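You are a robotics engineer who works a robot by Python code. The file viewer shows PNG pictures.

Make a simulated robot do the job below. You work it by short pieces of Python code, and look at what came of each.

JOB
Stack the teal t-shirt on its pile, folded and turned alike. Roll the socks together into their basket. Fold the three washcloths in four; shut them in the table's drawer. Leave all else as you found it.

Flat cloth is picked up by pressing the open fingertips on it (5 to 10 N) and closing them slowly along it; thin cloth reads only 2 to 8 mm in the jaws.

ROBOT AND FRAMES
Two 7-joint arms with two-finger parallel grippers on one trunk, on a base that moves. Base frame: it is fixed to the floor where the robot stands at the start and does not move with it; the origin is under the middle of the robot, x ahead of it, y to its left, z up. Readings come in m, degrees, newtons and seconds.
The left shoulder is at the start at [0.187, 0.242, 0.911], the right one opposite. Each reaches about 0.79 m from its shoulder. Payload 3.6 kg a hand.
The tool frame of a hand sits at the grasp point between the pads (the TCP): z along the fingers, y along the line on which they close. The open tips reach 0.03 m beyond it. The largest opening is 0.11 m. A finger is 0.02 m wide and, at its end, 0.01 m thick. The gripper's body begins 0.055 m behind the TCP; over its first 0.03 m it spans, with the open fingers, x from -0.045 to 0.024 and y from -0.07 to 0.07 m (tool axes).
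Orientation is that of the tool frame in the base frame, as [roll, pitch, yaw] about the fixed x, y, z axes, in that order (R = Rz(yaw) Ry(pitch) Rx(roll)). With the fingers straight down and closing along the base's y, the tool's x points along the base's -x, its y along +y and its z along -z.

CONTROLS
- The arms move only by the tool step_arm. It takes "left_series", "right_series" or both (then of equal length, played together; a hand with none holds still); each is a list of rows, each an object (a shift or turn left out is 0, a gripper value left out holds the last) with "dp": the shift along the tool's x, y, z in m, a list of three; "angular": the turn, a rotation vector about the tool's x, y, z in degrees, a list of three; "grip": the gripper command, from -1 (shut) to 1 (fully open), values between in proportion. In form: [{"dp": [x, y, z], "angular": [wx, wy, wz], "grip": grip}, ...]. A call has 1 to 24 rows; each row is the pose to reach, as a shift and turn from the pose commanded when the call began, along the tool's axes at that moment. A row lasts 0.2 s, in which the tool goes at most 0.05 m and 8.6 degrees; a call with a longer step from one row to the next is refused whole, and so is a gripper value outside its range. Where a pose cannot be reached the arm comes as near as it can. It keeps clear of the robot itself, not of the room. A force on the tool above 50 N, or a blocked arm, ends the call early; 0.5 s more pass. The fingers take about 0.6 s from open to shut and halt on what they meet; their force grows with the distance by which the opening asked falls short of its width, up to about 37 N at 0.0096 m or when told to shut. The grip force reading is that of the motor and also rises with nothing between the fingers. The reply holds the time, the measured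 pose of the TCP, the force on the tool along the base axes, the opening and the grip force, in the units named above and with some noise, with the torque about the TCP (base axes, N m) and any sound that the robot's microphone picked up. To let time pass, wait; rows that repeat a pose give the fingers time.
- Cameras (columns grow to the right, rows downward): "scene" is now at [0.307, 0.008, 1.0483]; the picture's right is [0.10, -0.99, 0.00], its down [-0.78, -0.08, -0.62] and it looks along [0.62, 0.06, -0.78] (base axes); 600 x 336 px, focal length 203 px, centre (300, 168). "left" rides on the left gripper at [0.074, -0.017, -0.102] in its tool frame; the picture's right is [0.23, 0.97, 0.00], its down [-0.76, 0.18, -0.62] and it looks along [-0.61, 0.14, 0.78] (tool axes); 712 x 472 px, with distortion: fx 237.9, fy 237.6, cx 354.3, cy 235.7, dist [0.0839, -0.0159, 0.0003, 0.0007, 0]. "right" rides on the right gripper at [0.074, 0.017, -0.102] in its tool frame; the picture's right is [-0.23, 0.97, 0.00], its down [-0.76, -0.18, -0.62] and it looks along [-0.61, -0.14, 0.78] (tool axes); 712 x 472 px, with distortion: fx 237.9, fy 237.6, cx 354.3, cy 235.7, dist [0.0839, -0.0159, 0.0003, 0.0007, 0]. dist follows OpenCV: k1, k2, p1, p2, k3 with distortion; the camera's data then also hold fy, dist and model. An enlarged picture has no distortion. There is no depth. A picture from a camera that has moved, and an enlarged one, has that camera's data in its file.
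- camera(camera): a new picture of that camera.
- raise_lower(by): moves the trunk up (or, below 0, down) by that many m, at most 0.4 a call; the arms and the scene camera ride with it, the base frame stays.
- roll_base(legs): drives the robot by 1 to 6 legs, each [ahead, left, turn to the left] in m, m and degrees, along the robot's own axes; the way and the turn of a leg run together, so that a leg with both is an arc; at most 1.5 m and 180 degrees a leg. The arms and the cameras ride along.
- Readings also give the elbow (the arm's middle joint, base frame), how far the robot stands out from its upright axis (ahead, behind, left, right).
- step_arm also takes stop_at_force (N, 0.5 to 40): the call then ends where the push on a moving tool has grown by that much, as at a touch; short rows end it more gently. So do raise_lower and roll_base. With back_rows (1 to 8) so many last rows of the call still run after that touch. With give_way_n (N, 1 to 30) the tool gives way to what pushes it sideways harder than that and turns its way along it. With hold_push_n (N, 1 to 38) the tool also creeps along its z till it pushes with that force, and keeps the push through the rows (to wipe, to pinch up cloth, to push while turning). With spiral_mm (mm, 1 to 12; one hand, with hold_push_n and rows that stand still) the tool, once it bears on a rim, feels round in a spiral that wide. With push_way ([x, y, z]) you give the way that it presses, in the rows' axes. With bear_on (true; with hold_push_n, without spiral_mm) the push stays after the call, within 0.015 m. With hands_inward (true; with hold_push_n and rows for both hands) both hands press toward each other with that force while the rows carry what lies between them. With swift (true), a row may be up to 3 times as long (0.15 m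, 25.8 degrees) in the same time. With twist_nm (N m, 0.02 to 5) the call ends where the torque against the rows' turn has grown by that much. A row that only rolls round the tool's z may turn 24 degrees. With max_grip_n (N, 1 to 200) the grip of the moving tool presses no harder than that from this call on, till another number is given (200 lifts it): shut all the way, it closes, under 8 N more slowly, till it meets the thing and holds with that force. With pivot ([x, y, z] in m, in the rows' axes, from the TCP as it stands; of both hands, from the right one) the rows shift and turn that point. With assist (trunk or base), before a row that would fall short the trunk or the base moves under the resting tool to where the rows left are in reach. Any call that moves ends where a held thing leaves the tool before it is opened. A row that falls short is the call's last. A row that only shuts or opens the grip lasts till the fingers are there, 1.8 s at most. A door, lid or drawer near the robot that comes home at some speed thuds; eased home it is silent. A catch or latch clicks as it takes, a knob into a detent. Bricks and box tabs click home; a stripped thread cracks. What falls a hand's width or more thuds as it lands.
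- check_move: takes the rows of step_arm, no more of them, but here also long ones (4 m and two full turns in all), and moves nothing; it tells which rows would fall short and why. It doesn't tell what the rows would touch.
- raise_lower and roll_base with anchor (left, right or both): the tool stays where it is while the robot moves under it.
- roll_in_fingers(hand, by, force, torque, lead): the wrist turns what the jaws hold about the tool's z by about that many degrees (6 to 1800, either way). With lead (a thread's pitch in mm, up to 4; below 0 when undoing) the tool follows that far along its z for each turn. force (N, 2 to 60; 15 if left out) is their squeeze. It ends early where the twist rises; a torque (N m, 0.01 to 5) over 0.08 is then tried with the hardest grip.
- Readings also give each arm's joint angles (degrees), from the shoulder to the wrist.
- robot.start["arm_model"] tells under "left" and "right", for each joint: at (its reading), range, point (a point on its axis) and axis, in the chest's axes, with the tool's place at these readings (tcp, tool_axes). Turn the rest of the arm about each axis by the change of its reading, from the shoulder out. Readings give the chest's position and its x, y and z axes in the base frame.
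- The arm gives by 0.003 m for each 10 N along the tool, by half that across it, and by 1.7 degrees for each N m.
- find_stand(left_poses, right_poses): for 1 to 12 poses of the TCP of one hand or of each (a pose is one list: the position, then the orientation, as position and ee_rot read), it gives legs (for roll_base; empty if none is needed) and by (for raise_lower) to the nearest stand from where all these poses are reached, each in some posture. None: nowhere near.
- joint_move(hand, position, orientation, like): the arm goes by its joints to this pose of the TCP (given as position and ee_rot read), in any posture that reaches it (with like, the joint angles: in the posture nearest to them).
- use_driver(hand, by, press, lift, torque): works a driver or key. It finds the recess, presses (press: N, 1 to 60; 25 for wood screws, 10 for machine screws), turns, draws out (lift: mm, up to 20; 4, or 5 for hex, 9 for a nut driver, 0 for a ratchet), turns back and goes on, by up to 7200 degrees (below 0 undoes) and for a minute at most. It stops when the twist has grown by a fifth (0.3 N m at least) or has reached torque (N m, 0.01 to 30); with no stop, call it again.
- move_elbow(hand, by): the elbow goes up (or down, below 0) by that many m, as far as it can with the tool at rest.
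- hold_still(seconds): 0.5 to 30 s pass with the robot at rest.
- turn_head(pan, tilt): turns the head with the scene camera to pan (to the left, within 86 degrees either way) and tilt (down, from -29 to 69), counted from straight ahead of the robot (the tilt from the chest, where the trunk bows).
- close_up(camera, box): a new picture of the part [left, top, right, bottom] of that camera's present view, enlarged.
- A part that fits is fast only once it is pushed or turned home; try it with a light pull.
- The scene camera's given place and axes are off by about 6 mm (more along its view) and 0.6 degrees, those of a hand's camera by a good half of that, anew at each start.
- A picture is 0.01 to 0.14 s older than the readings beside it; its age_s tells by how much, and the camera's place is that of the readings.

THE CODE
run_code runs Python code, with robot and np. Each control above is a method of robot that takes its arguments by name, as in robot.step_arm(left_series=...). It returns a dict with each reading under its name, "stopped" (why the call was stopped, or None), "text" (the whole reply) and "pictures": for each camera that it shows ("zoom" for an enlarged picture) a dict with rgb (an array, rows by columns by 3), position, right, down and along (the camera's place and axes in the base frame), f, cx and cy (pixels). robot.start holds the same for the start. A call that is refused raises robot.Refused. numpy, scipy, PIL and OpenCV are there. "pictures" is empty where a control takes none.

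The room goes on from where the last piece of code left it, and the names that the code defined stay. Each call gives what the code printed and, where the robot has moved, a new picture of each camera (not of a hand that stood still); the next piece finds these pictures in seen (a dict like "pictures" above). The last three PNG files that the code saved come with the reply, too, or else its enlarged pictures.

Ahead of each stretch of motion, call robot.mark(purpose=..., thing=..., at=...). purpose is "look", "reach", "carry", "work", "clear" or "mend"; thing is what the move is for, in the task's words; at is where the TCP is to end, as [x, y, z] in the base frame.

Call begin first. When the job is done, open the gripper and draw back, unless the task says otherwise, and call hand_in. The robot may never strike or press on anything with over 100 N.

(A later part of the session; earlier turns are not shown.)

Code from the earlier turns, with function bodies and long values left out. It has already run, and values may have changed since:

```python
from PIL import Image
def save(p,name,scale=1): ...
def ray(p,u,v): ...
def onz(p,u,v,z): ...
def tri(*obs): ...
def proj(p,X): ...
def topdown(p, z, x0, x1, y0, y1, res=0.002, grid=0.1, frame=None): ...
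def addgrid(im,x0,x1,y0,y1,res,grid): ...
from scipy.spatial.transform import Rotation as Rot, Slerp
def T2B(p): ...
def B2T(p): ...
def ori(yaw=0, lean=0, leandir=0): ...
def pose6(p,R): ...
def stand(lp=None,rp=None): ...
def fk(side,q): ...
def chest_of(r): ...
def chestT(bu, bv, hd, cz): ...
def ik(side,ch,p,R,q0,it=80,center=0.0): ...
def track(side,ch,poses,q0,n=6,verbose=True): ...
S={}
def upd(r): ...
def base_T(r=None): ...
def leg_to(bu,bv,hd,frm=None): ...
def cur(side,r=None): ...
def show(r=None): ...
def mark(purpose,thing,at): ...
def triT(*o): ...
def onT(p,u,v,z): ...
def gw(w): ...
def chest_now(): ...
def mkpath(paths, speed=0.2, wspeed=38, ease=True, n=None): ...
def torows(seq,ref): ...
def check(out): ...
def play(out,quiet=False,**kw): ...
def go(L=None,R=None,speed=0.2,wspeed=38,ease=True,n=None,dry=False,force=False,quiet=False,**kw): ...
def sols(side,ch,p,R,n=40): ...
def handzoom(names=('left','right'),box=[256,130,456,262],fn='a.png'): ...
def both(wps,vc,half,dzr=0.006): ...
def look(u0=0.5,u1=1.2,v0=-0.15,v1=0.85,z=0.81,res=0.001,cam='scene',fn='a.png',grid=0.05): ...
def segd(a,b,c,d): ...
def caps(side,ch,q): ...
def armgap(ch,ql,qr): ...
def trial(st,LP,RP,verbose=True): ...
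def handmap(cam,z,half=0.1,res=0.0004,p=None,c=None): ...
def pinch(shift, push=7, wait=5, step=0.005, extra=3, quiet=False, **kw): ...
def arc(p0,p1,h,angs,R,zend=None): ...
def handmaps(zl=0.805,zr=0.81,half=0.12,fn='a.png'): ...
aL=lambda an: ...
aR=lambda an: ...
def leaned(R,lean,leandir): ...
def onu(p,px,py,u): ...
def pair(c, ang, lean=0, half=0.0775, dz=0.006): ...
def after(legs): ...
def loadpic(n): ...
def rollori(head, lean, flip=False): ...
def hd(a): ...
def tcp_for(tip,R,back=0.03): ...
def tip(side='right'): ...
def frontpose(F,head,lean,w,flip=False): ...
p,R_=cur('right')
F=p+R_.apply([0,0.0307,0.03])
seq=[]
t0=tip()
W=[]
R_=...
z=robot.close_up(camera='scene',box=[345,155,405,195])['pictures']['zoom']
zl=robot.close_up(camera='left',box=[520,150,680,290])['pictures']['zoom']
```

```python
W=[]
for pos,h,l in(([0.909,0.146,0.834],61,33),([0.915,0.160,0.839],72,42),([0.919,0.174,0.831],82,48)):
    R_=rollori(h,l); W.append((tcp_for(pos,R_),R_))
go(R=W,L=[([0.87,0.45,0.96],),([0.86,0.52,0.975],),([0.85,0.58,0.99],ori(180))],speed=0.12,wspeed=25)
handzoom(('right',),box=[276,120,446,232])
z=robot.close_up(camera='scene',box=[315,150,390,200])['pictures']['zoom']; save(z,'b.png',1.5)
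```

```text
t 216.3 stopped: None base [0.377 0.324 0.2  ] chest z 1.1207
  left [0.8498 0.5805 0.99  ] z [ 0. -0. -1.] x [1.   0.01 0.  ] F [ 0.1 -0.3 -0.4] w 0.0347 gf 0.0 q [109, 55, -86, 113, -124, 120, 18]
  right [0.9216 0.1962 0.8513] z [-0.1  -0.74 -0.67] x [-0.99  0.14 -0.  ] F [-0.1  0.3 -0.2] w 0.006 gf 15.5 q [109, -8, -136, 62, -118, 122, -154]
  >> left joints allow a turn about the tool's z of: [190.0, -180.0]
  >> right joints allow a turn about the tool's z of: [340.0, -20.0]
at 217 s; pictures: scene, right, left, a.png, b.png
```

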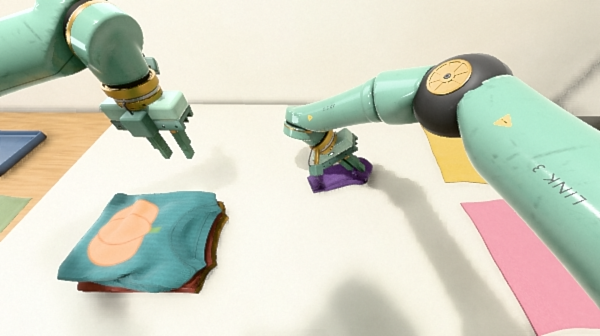

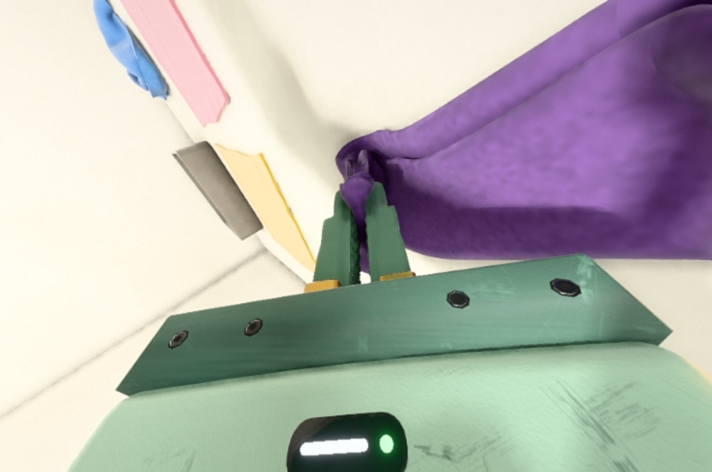

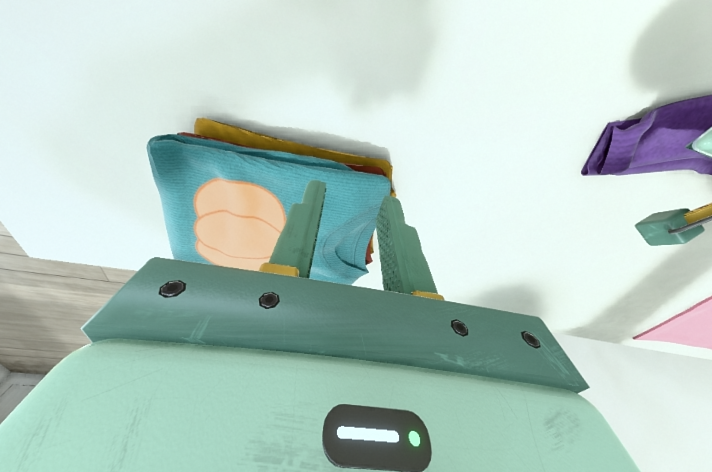

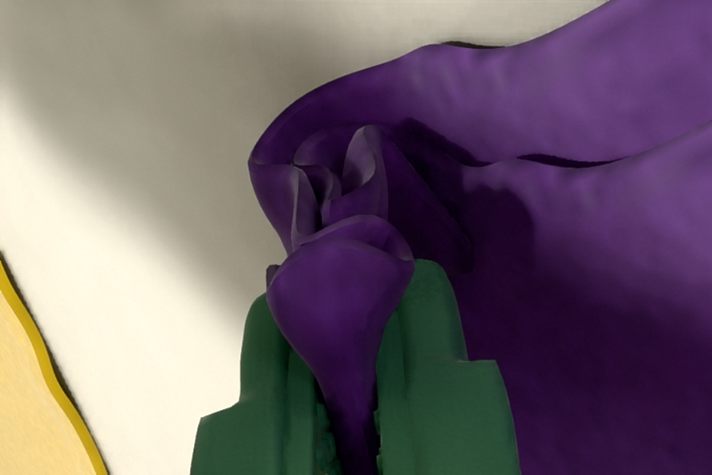

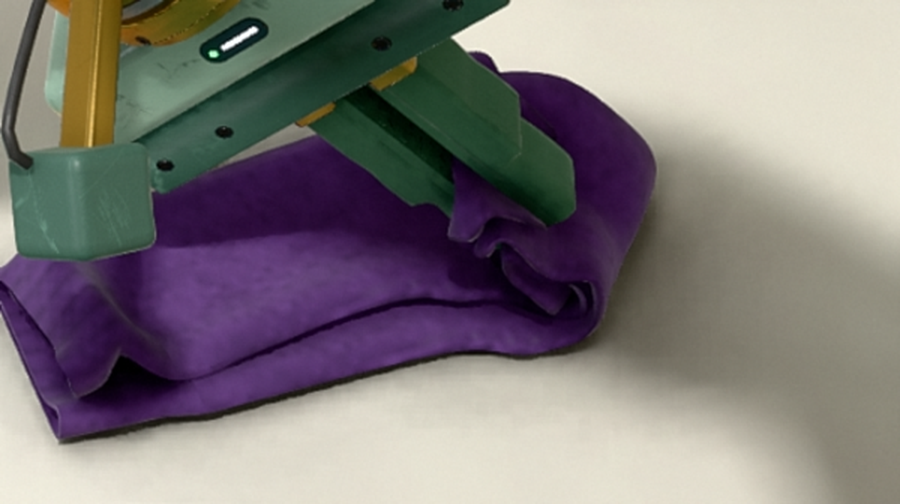

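```python
p,R_=cur('right')
go(R=[(p+[0,0,0.001],R_,0.018),(p+hd(84)*0.02+[0,0,-0.001],R_),(p+hd(84)*0.042+[0,0,0.002],R_),(p+hd(84)*0.04+[0,0,0.04],rollori(84,25),0.04),([0.92,0.17,0.905],rollori(84,-5),0.06)],speed=0.08)
handzoom(('right',),box=[256,90,456,222])
z=robot.close_up(camera='scene',box=[300,148,390,202])['pictures']['zoom']; save(z,'b.png',1.5)
Image.fromarray(handmap('right',0.825,0.12,0.0003)).save('c.png')
```

```text
t 221.3 stopped: None base [0.377 0.324 0.2  ] chest z 1.1206
  left [0.8498 0.5803 0.9899] z [ 0. -0. -1.] x [1.   0.01 0.  ] F [ 0.1 -0.1 -0.2] w 0.0347 gf 0.0 q [109, 55, -86, 113, -124, 120, 18]
  right [0.9203 0.1705 0.9059] z [ 0.01  0.09 -1.  ] x [-0.99  0.1  -0.01] F [-0.4 -0.1  0.3] w 0.061 gf 0.1 q [106, 37, -99, 96, -114, 94, -143]
  >> right joints allow a turn about the tool's z of: [340.0, -30.0]
at 221 s; pictures: scene, right, a.png, b.png, c.png
```

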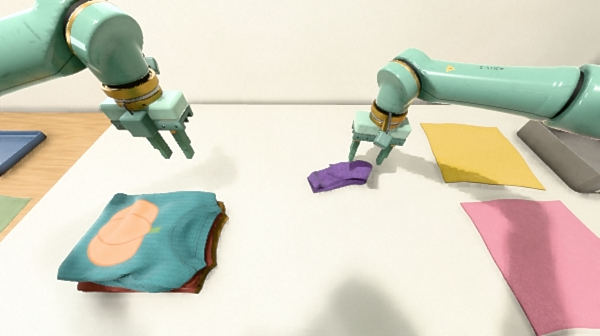

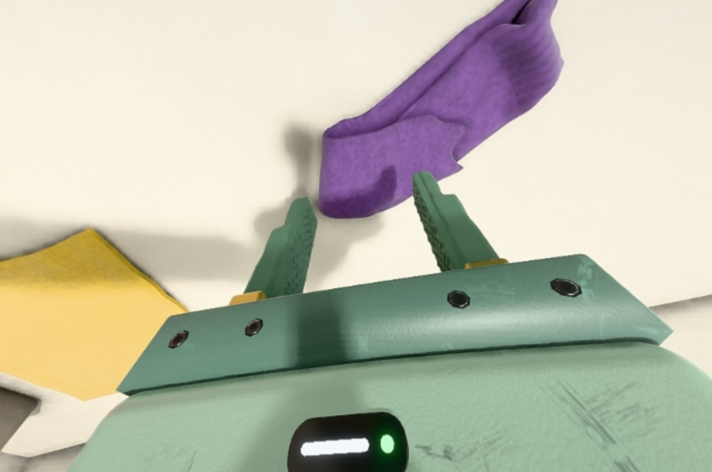

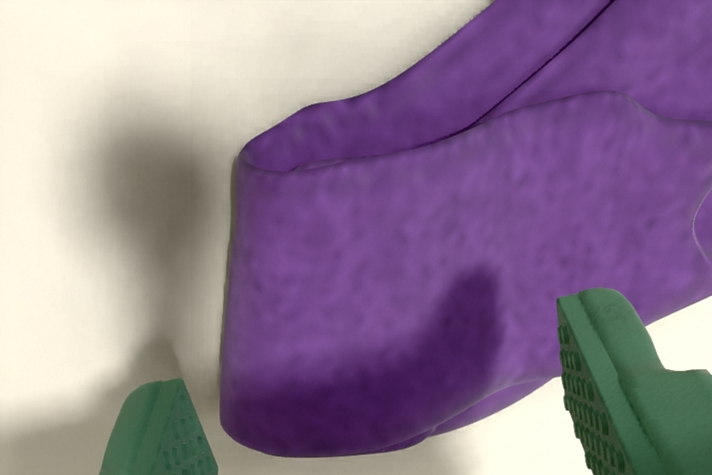

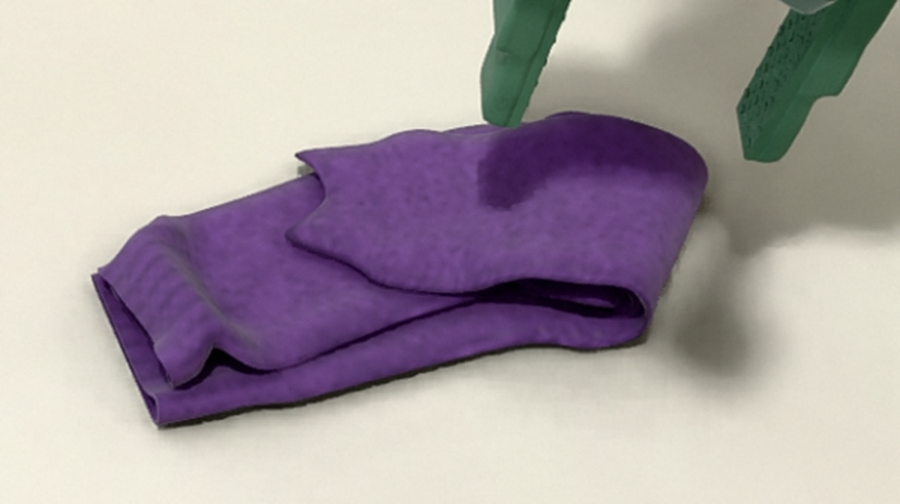

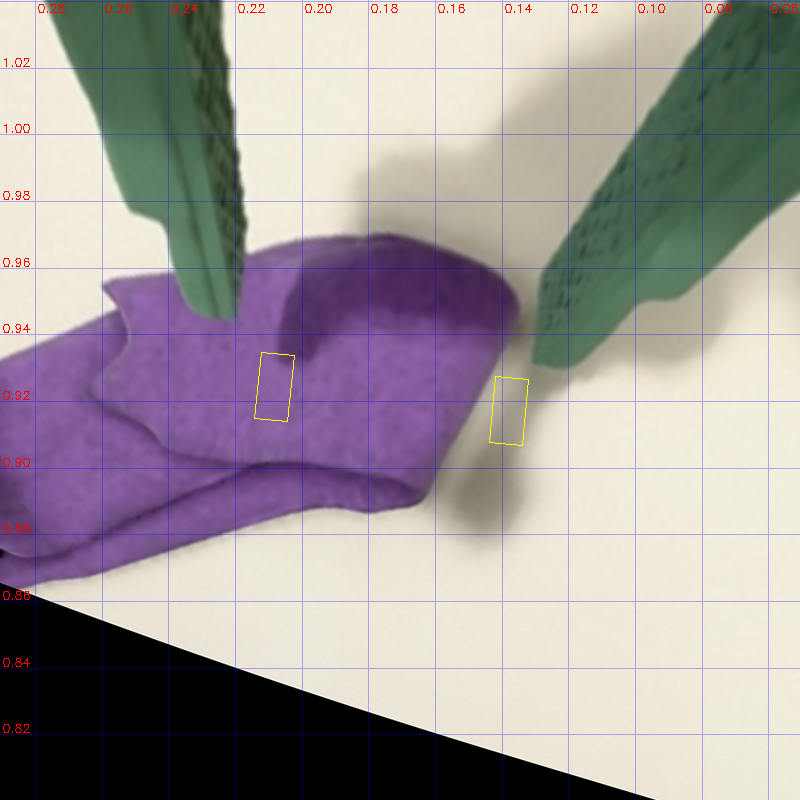

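```python
R_=rollori(80,0)
mark('mend','socks',[0.93,0.2,0.84])
go(R=[(tcp_for([0.929,0.199,0.846],R_),R_,0.046)],speed=0.08,quiet=True)
r=go(R=[(tcp_for([0.929,0.199,0.805],R_),R_)],speed=0.025,ease=False,stop_at_force=2.5)
print(tip())
handzoom(('right',),box=[266,110,466,242])
z=robot.close_up(camera='scene',box=[305,150,385,202])['pictures']['zoom']; save(z,'b.png',1.5)
```

```text
t 224.7 stopped: stopped in row 8 (right hand): the force on the tool changed by as much as was asked; the commanded pose now lies on the row's line, as far along as the tool got base [0.377 0.324 0.2  ] chest z 1.1205
  left [0.8496 0.5804 0.9899] z [ 0. -0. -1.] x [1.   0.01 0.  ] F [-0.  -0.1 -0.4] w 0.0347 gf 0.1 q [109, 55, -86, 113, -124, 120, 18]
  right [0.9282 0.1994 0.8486] z [ 0. -0. -1.] x [-0.98  0.18 -0.  ] F [-0.  -0.3  2.1] w 0.0451 gf 0.0 q [101, 28, -102, 88, -118, 92, -136]
  >> right joints allow a turn about the tool's z of: [330.0, -40.0]
  >> stopped in row 8 (right hand): the force on the tool changed by as much as was asked; the commanded pose now lies on the row's line, as far along as the tool got
[0.92828169 0.19927278 0.81860023]
at 225 s; pictures: scene, right, a.png, b.png
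```

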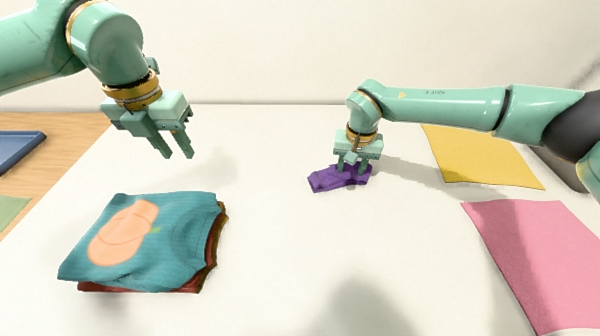

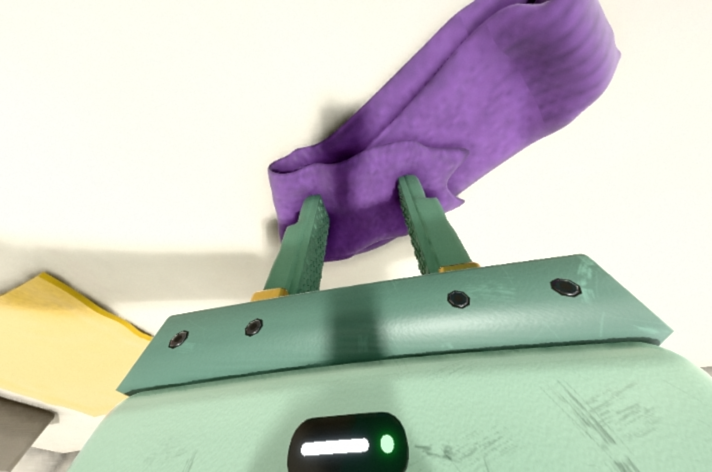

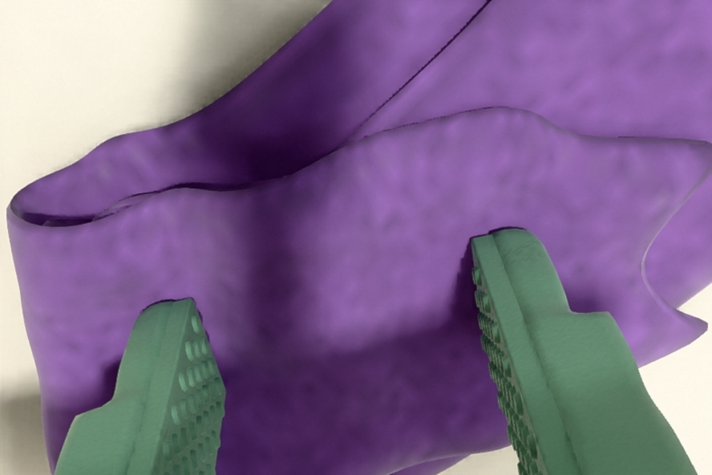

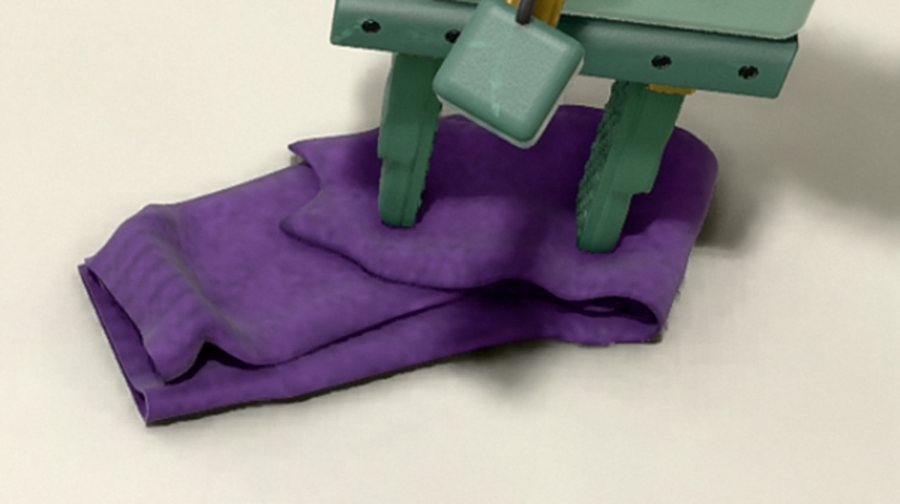

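```python
R_=rollori(80,6)
go(R=[(tcp_for([0.9283,0.1993,0.8160],R_),R_)],speed=0.05,quiet=True)
pinch({'right':[0,0,0]},wait=2,push=4)
handzoom(('right',),box=[276,120,446,232])
z=robot.close_up(camera='scene',box=[305,150,385,202])['pictures']['zoom']; save(z,'b.png',1.5)
```

```text
t 229.4 stopped: None base [0.377 0.324 0.2  ] chest z 1.1206
  left [0.8496 0.5805 0.99  ] z [ 0. -0. -1.] x [1.   0.01 0.  ] F [ 0.1 -0.  -0.4] w 0.0347 gf 0.1 q [109, 55, -86, 113, -124, 120, 18]
  right [0.9292 0.2021 0.8455] z [-0.02 -0.1  -0.99] x [-0.99  0.17  0.  ] F [ 0.1 -0.2  4. ] w 0.0044 gf 36.7 q [103, 23, -106, 85, -119, 96, -137]
  >> right joints allow a turn about the tool's z of: [330.0, -40.0]
at 229 s; pictures: scene, right, a.png, b.png
```

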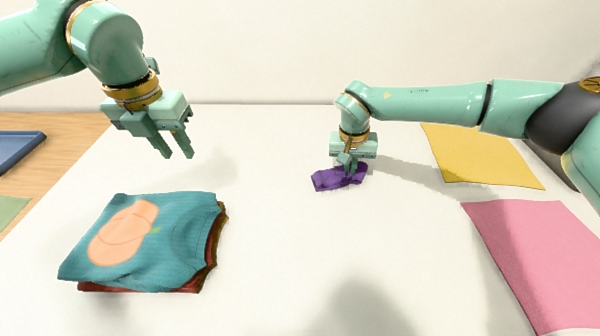

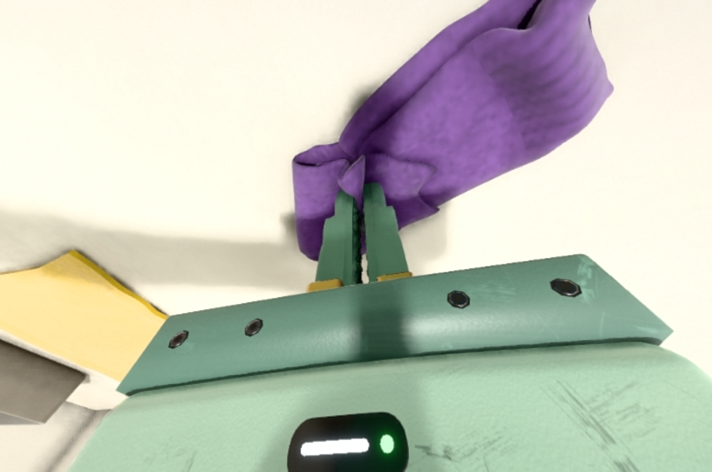

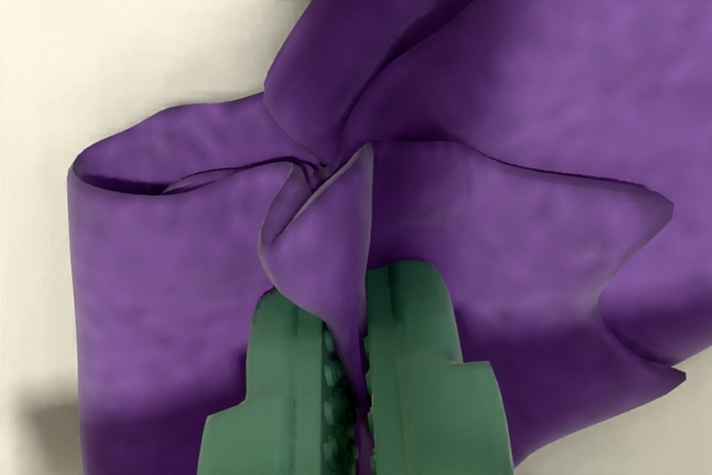

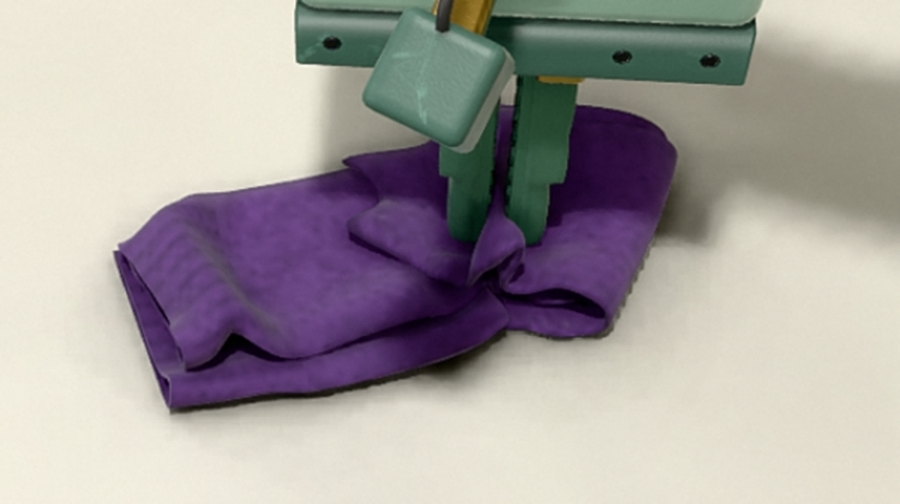

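```python
t0=tip(); print(t0)
W=[]
for pos,h,l in(([0.928,0.195,0.835],80,12),([0.925,0.180,0.853],80,28)):
    R_=rollori(h,l); W.append((tcp_for(pos,R_),R_))
go(R=W,speed=0.06,wspeed=30)
handzoom(('right',),box=[266,100,466,232])
z=robot.close_up(camera='scene',box=[305,148,385,200])['pictures']['zoom']; save(z,'b.png',1.5)
```

```text
[0.92871159 0.1990256  0.81566434]
t 230.9 stopped: None base [0.377 0.324 0.2  ] chest z 1.1206
  left [0.8498 0.5805 0.9899] z [ 0. -0. -1.] x [1.   0.01 0.  ] F [ 0.2  0.1 -0.2] w 0.0347 gf 0.1 q [109, 55, -86, 113, -124, 120, 18]
  right [0.9279 0.1935 0.8781] z [-0.08 -0.46 -0.89] x [-0.99  0.17  0.  ] F [-0.2  0.1 -0.2] w 0.0043 gf 37.5 q [112, 10, -119, 76, -120, 114, -145]
  >> right joints allow a turn about the tool's z of: [340.0, -30.0]
at 232 s; pictures: scene, right, a.png, b.png
```

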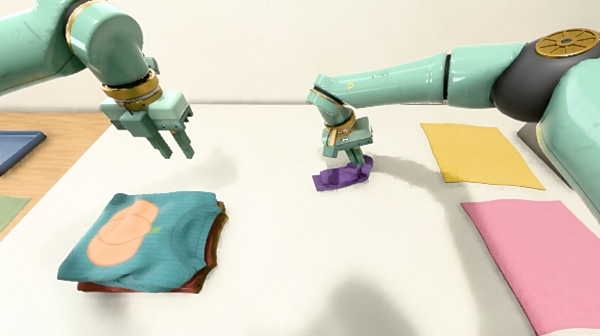

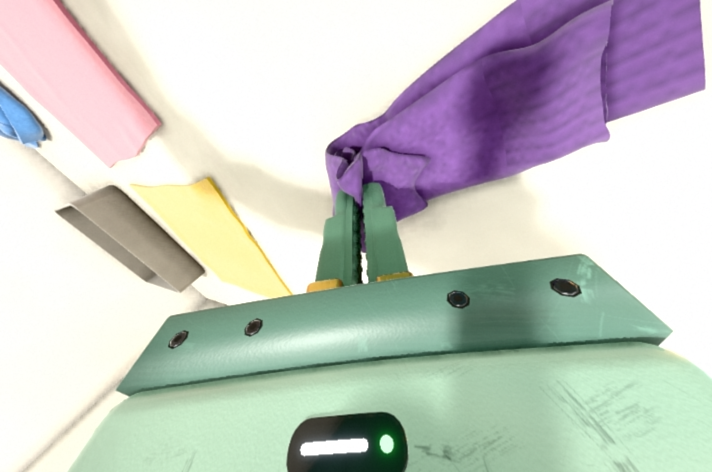

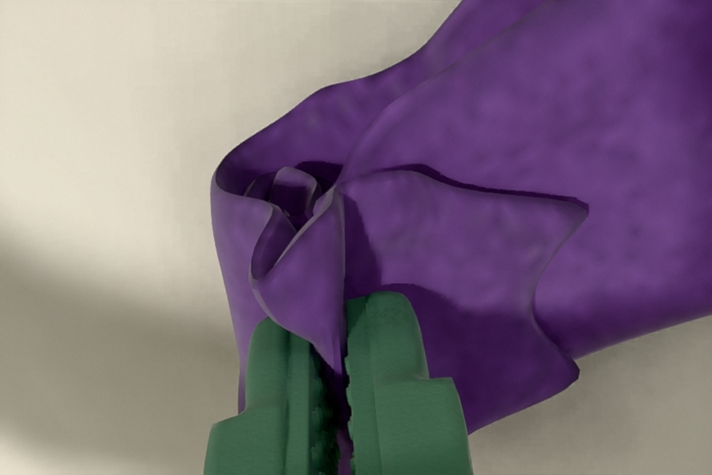

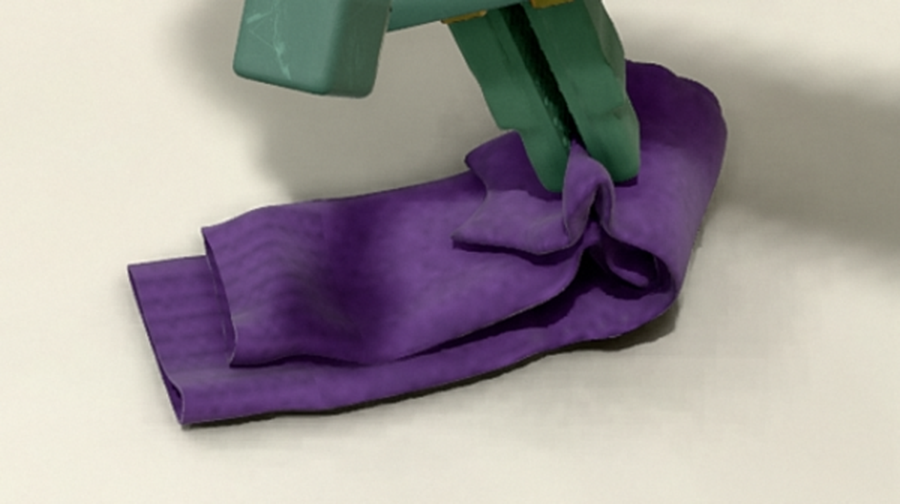

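```python
mark('mend','socks',[0.93,0.2,0.845])
W=[]
for pos,h,l in(([0.928,0.195,0.835],80,14),([0.9287,0.199,0.819],80,5)):
    R_=rollori(h,l); W.append((tcp_for(pos,R_),R_))
go(R=W+[(None,None,0.045),([0.925,0.19,0.89],rollori(78,0)),([0.88,0.02,0.99],rollori(60,-10),0.07)],speed=0.1,wspeed=35,quiet=True)
mark('reach','socks',[0.895,0.30,0.885])
go(L=[([0.88,0.40,0.95],ori(192),0.055),([0.893,0.295,0.885],ori(197,3,-73))],speed=0.18)
Image.fromarray(handmap('left',0.812,0.12,0.0003)).save('a.png')
z=robot.close_up(camera='scene',box=[295,148,385,205])['pictures']['zoom']; save(z,'b.png',1.5)
```

```text
t 238.4 stopped: None base [0.377 0.324 0.2  ] chest z 1.1208
  left [0.8927 0.2947 0.8847] z [ 0.01 -0.05 -1.  ] x [0.96 0.29 0.  ] F [ 0.4 -0.1 -0.3] w 0.0546 gf 0.1 q [93, 6, -85, 81, -135, 109, 57]
  right [0.8793 0.0203 0.9902] z [ 0.08  0.15 -0.99] x [-0.87  0.5  -0.  ] F [-0.3 -0.3  0.5] w 0.0695 gf 0.0 q [116, 65, -96, 108, -112, 103, -139]
  >> left joints allow a turn about the tool's z of: [240.0, -130.0]
at 238 s; pictures: scene, right, left, a.png, b.png
```

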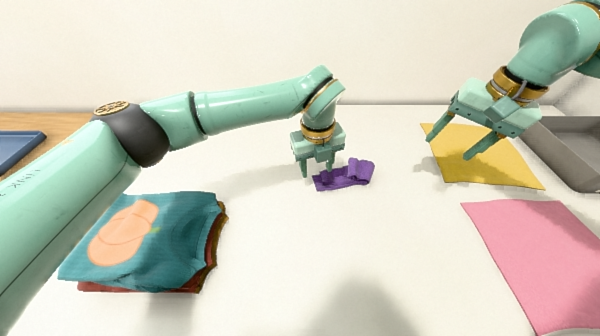

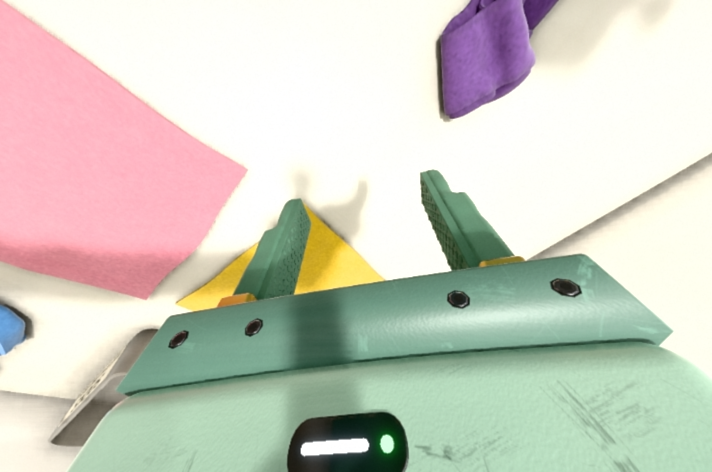

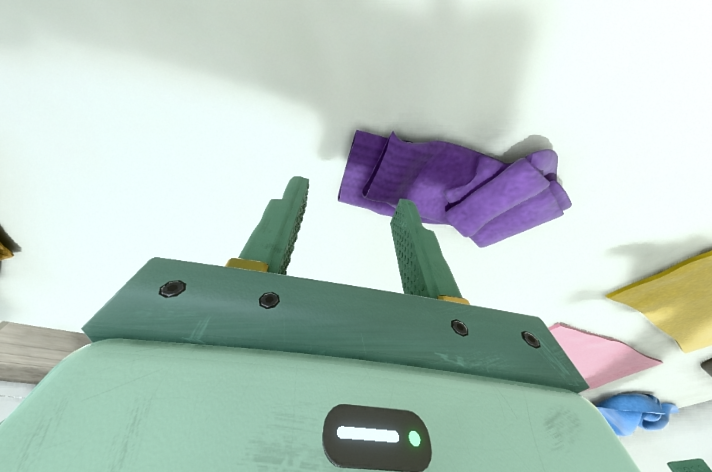

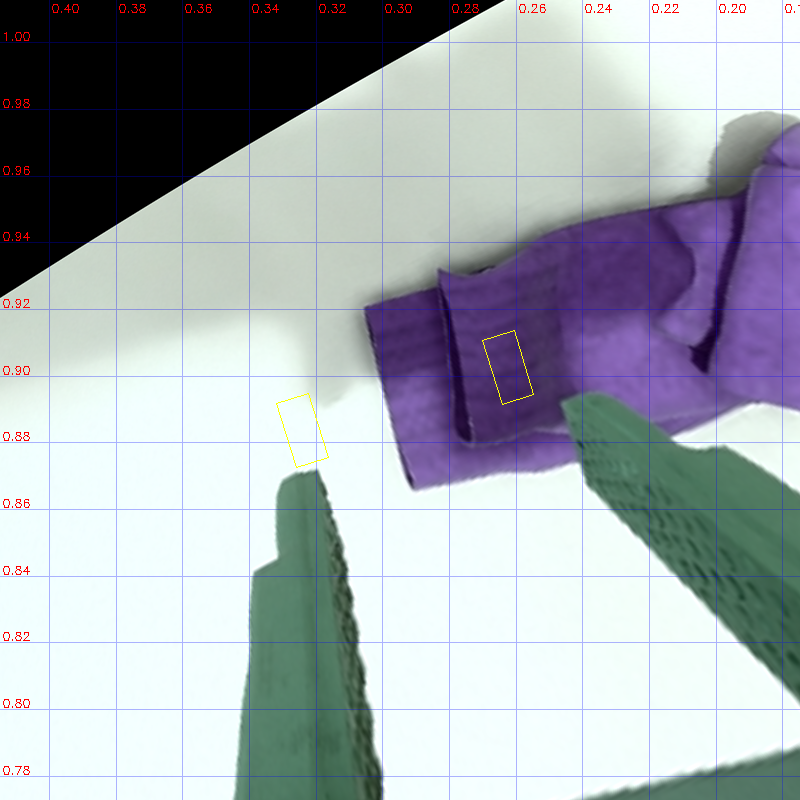

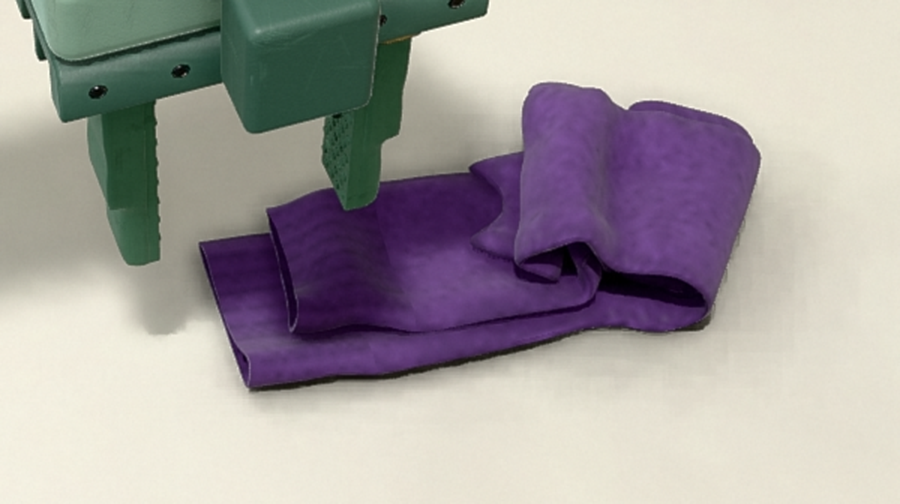

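```python
R_=ori(195,3,-75)
go(L=[(tcp_for([0.906,0.273,0.835],R_),R_,0.058),(tcp_for([0.906,0.273,0.813],R_),R_)],speed=0.07,quiet=True)
mark('work','socks',[0.88,0.30,1.25])
pinch({'left':-hd(105)*0.02},wait=6,push=7)
handzoom(('left',))
z=robot.close_up(camera='scene',box=[295,148,385,205])['pictures']['zoom']; save(z,'b.png',1.5)
```

```text
t 243.8 stopped: None base [0.377 0.324 0.2  ] chest z 1.1209
  left [0.9109 0.2549 0.8328] z [ 0.02 -0.06 -1.  ] x [0.97 0.26 0.  ] F [-0.3  1.6  6.3] w 0.0051 gf 36.9 q [88, -3, -87, 65, -135, 101, 52]
  right [0.8788 0.0202 0.9904] z [ 0.08  0.15 -0.99] x [-0.87  0.5  -0.  ] F [-0.5 -0.6  0.3] w 0.0695 gf 0.2 q [116, 65, -96, 108, -112, 102, -139]
  >> left joints allow a turn about the tool's z of: [230.0, -130.0]
at 244 s; pictures: scene, left, a.png, b.png
```

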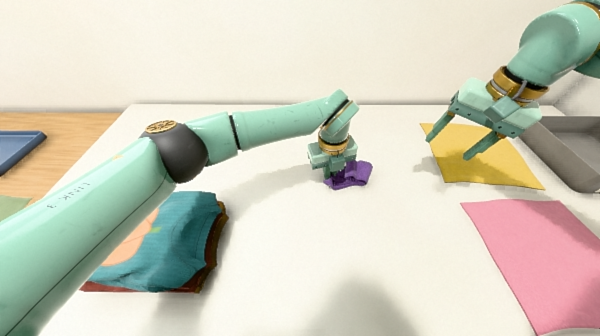

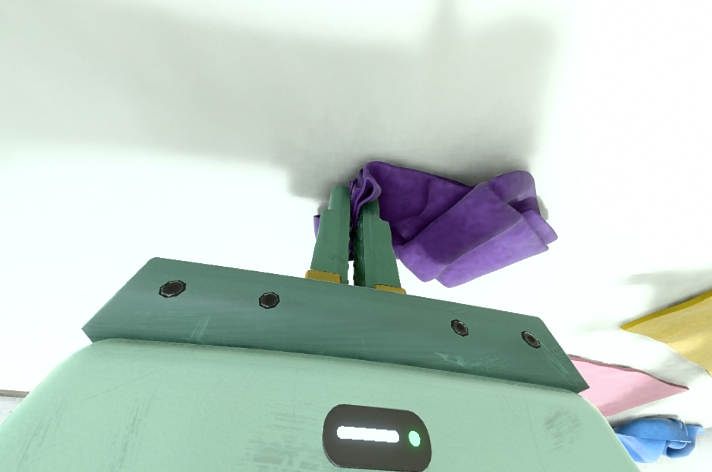

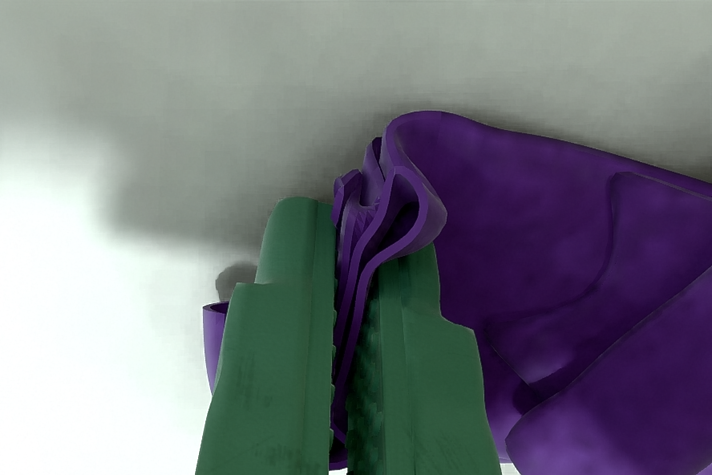

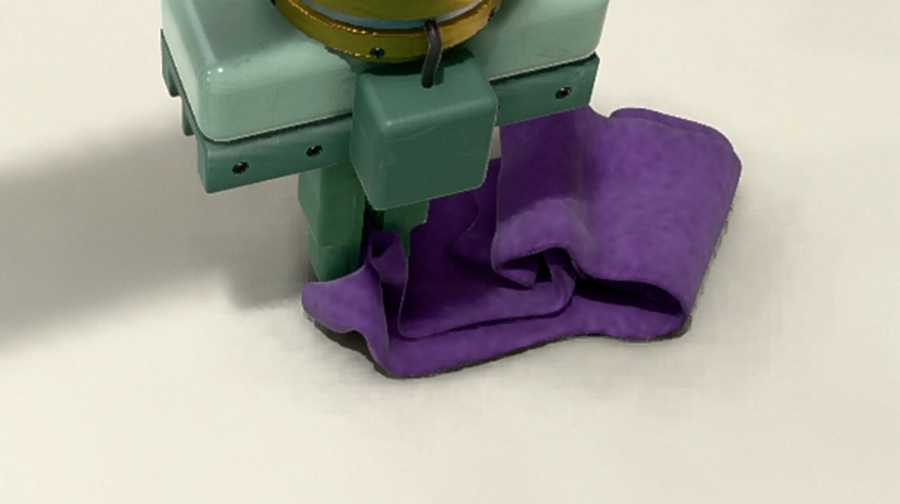

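```python
go(L=[([0.912,0.235,0.90],ori(195)),([0.905,0.21,1.03],ori(205)),([0.87,0.27,1.17],ori(225)),([0.83,0.35,1.235],ori(240))],speed=0.14,wspeed=30)
z=robot.close_up(camera='scene',box=[190,0,400,150])['pictures']['zoom']; save(z,'b.png',1.5)
```

```text
t 248.2 stopped: None base [0.377 0.324 0.2  ] chest z 1.1209
  left [0.831  0.3473 1.2324] z [-0.01  0.   -1.  ] x [0.5  0.87 0.  ] F [ 0.1 -0.3 -0.2] w 0.0049 gf 37.5 q [138, 9, -83, 72, -116, 145, 74]
  right [0.8791 0.0201 0.9902] z [ 0.08  0.15 -0.99] x [-0.87  0.5  -0.  ] F [-0.4 -0.6  0.5] w 0.0695 gf 0.1 q [116, 65, -96, 108, -112, 102, -139]
  >> left joints allow a turn about the tool's z of: [250.0, -110.0]
at 248 s; pictures: scene, left, b.png
```

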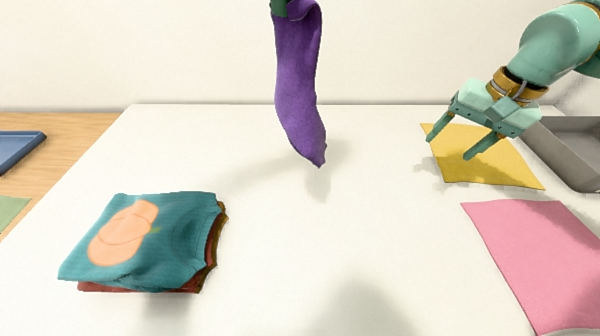

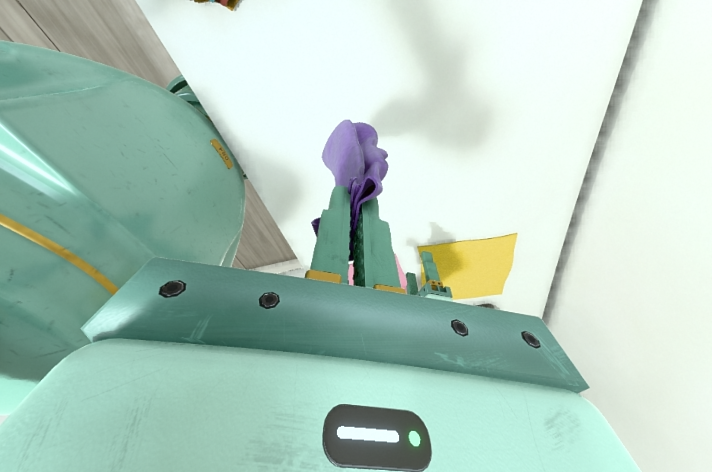

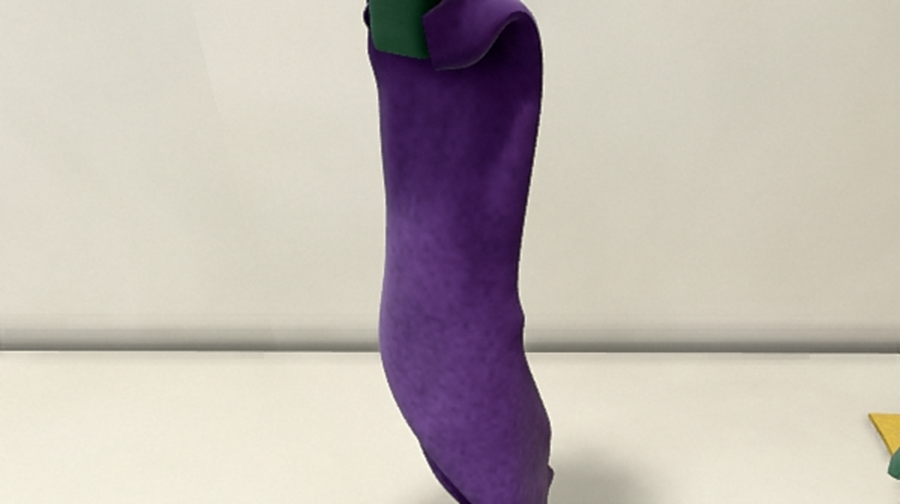

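```python
z=robot.close_up(camera='scene',box=[240,80,380,180])['pictures']['zoom']; save(z,'a.png',1.5)
zl=robot.close_up(camera='left',box=[290,100,430,210])['pictures']['zoom']; save(zl,'b.png',1.2)
def onplane(p,px,py,P0,n):
    o,d=ray(p,px,py);o=B2T(o);d=B2T(d); return (o+d*((np.array(P0)-o)@n)/(d@n)).round(4)
sc=seen['scene']; LT=tip('left')
for nm,px in(('toe',(320,167)),('toe R',(326,145)),('heel',(275,100)),('inner',(316,100))): print(nm,onplane(sc,*px,LT,hd(150)))
def axori(head,down,spin):
    z_=np.array([np.cos(np.radians(head))*np.cos(np.radians(down)),np.sin(np.radians(head))*np.cos(np.radians(down)),-np.sin(np.radians(down))])
    y_=hd(head+90); x_=np.cross(y_,z_)   # spin 0: x points down
    return Rot.from_matrix(np.stack([x_,y_,z_],1))*Rot.from_euler('z',spin,degrees=True)
ch=chest_now(); q0=S['r']['right_joint angles']
M=np.array([0.82,0.32,0.99])
for sp in(0,-180):
    R_=axori(60,25,sp); print(sp,R_.apply([1,0,0]).round(2))
    track('right',ch,[(tcp_for(M,axori(60,25,sp/2),0.13),axori(60,25,sp/2)),(tcp_for(M,R_),R_)],q0,n=10)
```

```text
toe [0.7999 0.2938 0.9922]
toe R [0.7971 0.289  1.0478]
heel [0.8417 0.3663 1.0968]
inner [0.8081 0.308  1.1177]
0 [-0.21 -0.37 -0.91]
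right [0.76 0.22 1.04] err 0.047 [ 146.   66. -135.  142. -100.   13. -166.] elb [ 0.6  -0.19  1.2 ]
right [0.81 0.3  1.  ] err 0.038 [  92.   52.  -88.  142. -156.   46. -139.] elb [ 0.69 -0.14  1.08]
-180 [0.21 0.37 0.91]
right [0.76 0.22 1.04] err 0.084 [ 158.   49. -146.  136. -161.   -5. -171.] elb [ 0.62 -0.14  1.28]
right [0.81 0.3  1.  ] err 0.261 [ 162.  -13. -146.   97. -161.  -32. -171.] elb [0.65 0.17 1.36]
at 252 s; pictures: a.png, b.png
```

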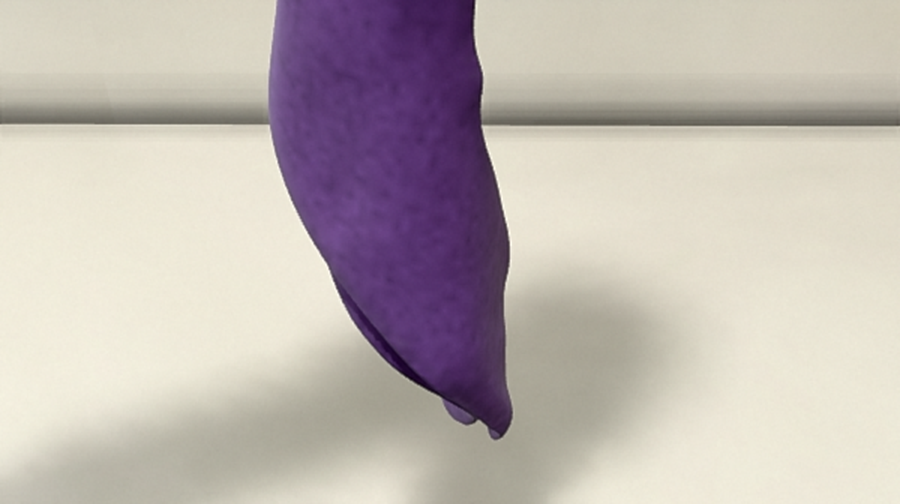

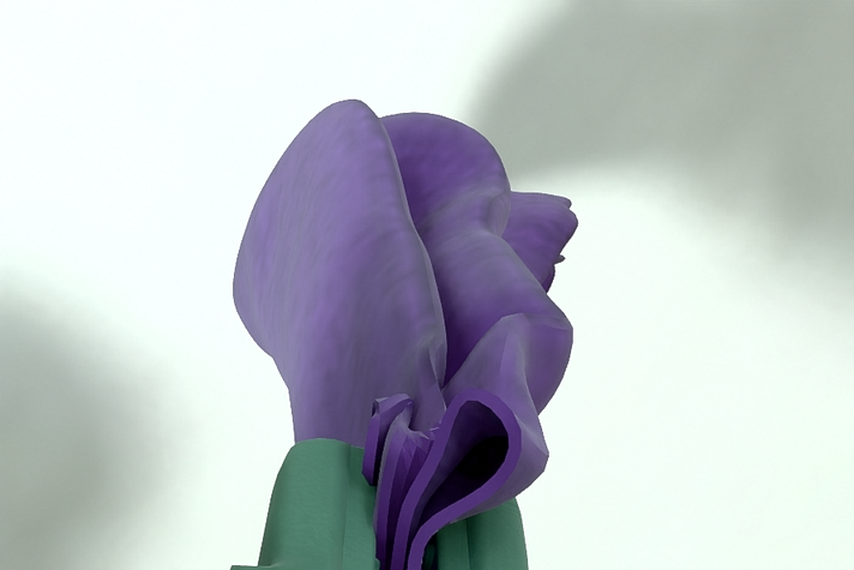

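```python
for a in((497,438),(470,423),(447,408)):
    for b in((563,258),(570,200),(553,285)):
        print(a,b,triT((z,a[0]/1.5,a[1]/1.5),(zl,b[0]/1.2,b[1]/1.2)))
for M,head in(([0.85,0.33,0.98],60),([0.85,0.33,0.98],80),([0.87,0.40,0.98],60),([0.87,0.40,0.98],80),([0.87,0.40,0.98],45)):
    for sp in(0,180):
        R_=axori(head,20,sp); ss=sols('right',ch,tcp_for(M,R_),R_,16)
        print(M,head,sp,[ (q.round().astype(int).tolist(),round(el[2],2)) for q,el in ss[::max(1,len(ss)//4)] if q[1]<90])
```

```text
(497, 438) (563, 258) (array([0.8604, 0.2797, 0.9258]), [0.0078, 0.0078])
(497, 438) (570, 200) (array([0.8688, 0.2847, 0.9112]), [0.0006, 0.0006])
(497, 438) (553, 285) (array([0.8545, 0.2783, 0.9348]), [0.0105, 0.0105])
(470, 423) (563, 258) (array([0.8587, 0.2889, 0.9404]), [0.0117, 0.0117])
(470, 423) (570, 200) (array([0.8671, 0.2938, 0.926 ]), [0.0049, 0.0049])
(470, 423) (553, 285) (array([0.853 , 0.2874, 0.949 ]), [0.0142, 0.0142])
(447, 408) (563, 258) (array([0.8572, 0.2966, 0.9537]), [0.0146, 0.0146])
(447, 408) (570, 200) (array([0.8655, 0.3014, 0.9396]), [0.0082, 0.0082])
(447, 408) (553, 285) (array([0.8517, 0.295 , 0.9619]), [0.017, 0.017])
[0.85, 0.33, 0.98] 60 0 [([29, 6, -18, 135, 75, -97, 15], np.float64(0.83)), ([29, 6, -18, 135, 75, -97, 15], np.float64(0.83)), ([36, 22, -29, 135, 70, -79, 22], np.float64(0.86)), ([35, 19, -27, 135, -156, 82, 153], np.float64(0.85)), ([35, 21, -28, 135, -155, 81, 155], np.float64(0.85)), ([134, 34, -140, 135, 141, 38, -56], np.float64(1.24))]
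[0.85, 0.33, 0.98] 60 180 [([111, 47, -114, 135, 12, -31, -85], np.float64(1.14)), ([128, 38, -133, 135, -12, -34, -50], np.float64(1.21)), ([53, 40, -49, 135, -150, 58, 4], np.float64(0.94)), ([69, 47, -68, 135, -153, 46, 23], np.float64(1.0))]
[0.85, 0.33, 0.98] 80 0 [([35, -21, 6, 121, 114, -151, 17], np.float64(0.86)), ([107, 49, -108, 121, 135, -11, -46], np.float64(1.13)), ([123, 43, -128, 121, -128, -11, -138], np.float64(1.19)), ([35, 4, -10, 121, -148, 110, 112], np.float64(0.84)), ([110, 49, -111, 121, -39, 9, 118], np.float64(1.14))]
[0.85, 0.33, 0.98] 80 180 [([71, 48, -66, 121, 104, -38, 168], np.float64(1.01)), ([104, 50, -104, 121, 127, -13, 141], np.float64(1.12)), ([38, 12, -16, 121, -137, 98, -58], np.float64(0.85)), ([94, 51, -93, 121, -76, 20, -35], np.float64(1.09))]
[0.87, 0.4, 0.98] 60 0 [([36, 3, -31, 126, 62, -88, 18], np.float64(0.84)), ([40, 9, -35, 126, 61, -82, 22], np.float64(0.85)), ([45, 15, -41, 126, -163, 75, 165], np.float64(0.87)), ([45, 15, -41, 126, -163, 75, 165], np.float64(0.87)), ([80, 34, -79, 126, -163, 47, -145], np.float64(1.02)), ([133, 18, -136, 126, 146, 42, -52], np.float64(1.25))]
[0.87, 0.4, 0.98] 60 180 [([63, 29, -61, 126, 52, -58, -137], np.float64(0.95)), ([66, 30, -65, 126, 50, -56, -133], np.float64(0.96)), ([54, 23, -51, 126, -160, 66, 0], np.float64(0.91)), ([58, 26, -56, 126, -160, 62, 5], np.float64(0.93)), ([130, 21, -132, 126, 151, 41, 121], np.float64(1.24))]
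[0.87, 0.4, 0.98] 80 0 [([36, -21, -6, 113, 92, -126, 1], np.float64(0.86)), ([98, 37, -96, 113, 97, -15, -6], np.float64(1.09)), ([119, 31, -122, 113, -99, -8, -163], np.float64(1.18)), ([112, 34, -113, 113, -28, 2, 117], np.float64(1.15))]
[0.87, 0.4, 0.98] 80 180 [([105, 36, -104, 113, 102, -9, 168], np.float64(1.12)), ([121, 29, -125, 113, -94, -11, 15], np.float64(1.19)), ([59, 26, -49, 113, -120, 59, -33], np.float64(0.93)), ([98, 37, -96, 113, -91, 15, -14], np.float64(1.09)), ([114, 33, -116, 113, 47, 3, -137], np.float64(1.16))]
[0.87, 0.4, 0.98] 45 0 [([35, 1, -40, 130, 39, -90, 35], np.float64(0.84)), ([35, 2, -40, 130, 39, -89, 36], np.float64(0.84)), ([22, -17, -29, 130, 160, 95, 136], np.float64(0.83)), ([22, -17, -29, 130, 160, 96, 136], np.float64(0.83)), ([130, 14, -129, 130, 162, 66, -72], np.float64(1.24))]
[0.87, 0.4, 0.98] 45 180 [([57, 20, -60, 130, 37, -81, -116], np.float64(0.91)), ([128, 15, -128, 130, 163, 66, 106], np.float64(1.24)), ([128, 14, -128, 130, 163, 66, 106], np.float64(1.24))]
at 252 s; pictures: none, as the robot has not moved
```

```python
mark('reach','socks',[0.84,0.19,1.01])
R_=axori(80,20,0)
go(R=[(tcp_for([0.86,0.10,0.985],axori(70,50,0)),axori(70,50,0),0.08),(tcp_for([0.84,0.205,0.995],R_),R_,0.09)],speed=0.15)
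z=robot.close_up(camera='scene',box=[240,60,400,180])['pictures']['zoom']; save(z,'a.png',1.5)
```

```text
rows 19 check: right hand would fall short: row 7, 8, 9, 10, 11, 12, 13, 14, 15, 16, 17, 18, 19 (row 7: joint 7 at its end (1 is at the shoulder); short by 0.002 m and 3.0 degrees; another posture of the arm reaches the last pose; with assist the robot looks for a place from which the rows are in reach)
Traceback (most recent call last):
  File "code90", line 4, in <module>
    go(R=[(tcp_for([0.86,0.10,0.985],axori(70,50,0)),axori(70,50,0),0.08),(tcp_for([0.84,0.205,0.995],R_),R_,0.09)],speed=0.15)
    ~~^^^^^^^^^^^^^^^^^^^^^^^^^^^^^^^^^^^^^^^^^^^^^^^^^^^^^^^^^^^^^^^^^^^^^^^^^^^^^^^^^^^^^^^^^^^^^^^^^^^^^^^^^^^^^^^^^^^^^^^^^
  File "code15", line 56, in go
    if not ok and not force: raise RuntimeError('not in reach')
                             ^^^^^^^^^^^^^^^^^^^^^^^^^^^^^^^^^^
RuntimeError: not in reach
at 252 s; pictures: scene
```

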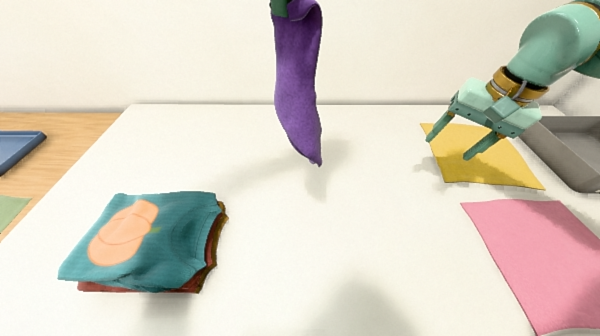

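```python
for sp in(10,20,30,45):
    R_=axori(80,25,sp); Rm_=axori(70,52,sp+10)
    W=[(tcp_for([0.86,0.10,0.985],Rm_),Rm_,0.08),(tcp_for([0.84,0.205,0.995],R_),R_,0.09)]
    if go(R=W,speed=0.15,dry=True):
        print(sp); go(R=W,speed=0.15); break
z=robot.close_up(camera='scene',box=[240,60,400,180])['pictures']['zoom']; save(z,'a.png',1.5)
```

```text
rows 17 check: right hand would fall short: row 8, 9, 10, 11, 12, 13, 14, 15, 16, 17 (row 8: joint 7 at its end (1 is at the shoulder); short by 0.009 m and 8.0 degrees; another posture of the arm reaches the last pose; with assist the robot looks for a place from which the rows are in reach)
rows 16 check: right hand would fall short: row 8, 9, 10, 11, 12, 13, 14, 15, 16 (row 8: joint 7 at its end (1 is at the shoulder); short by 0.007 m and 7.0 degrees; another posture of the arm reaches the last pose; with assist the robot looks for a place from which the rows are in reach)
rows 14 check: right hand would fall short: row 8, 9, 10, 11, 12, 13, 14 (row 8: joint 7 at its end (1 is at the shoulder); short by 0.01 m and 8.0 degrees; another posture of the arm reaches the last pose; with assist the robot looks for a place from which the rows are in reach)
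rows 13 check: right hand would fall short: row 9, 10, 11, 12, 13 (row 9: joint 7 at its end (1 is at the shoulder); short by 0.018 m and 8.0 degrees; another posture of the arm reaches the last pose; with assist the robot looks for a place from which the rows are in reach)
at 252 s; pictures: scene, a.png
```

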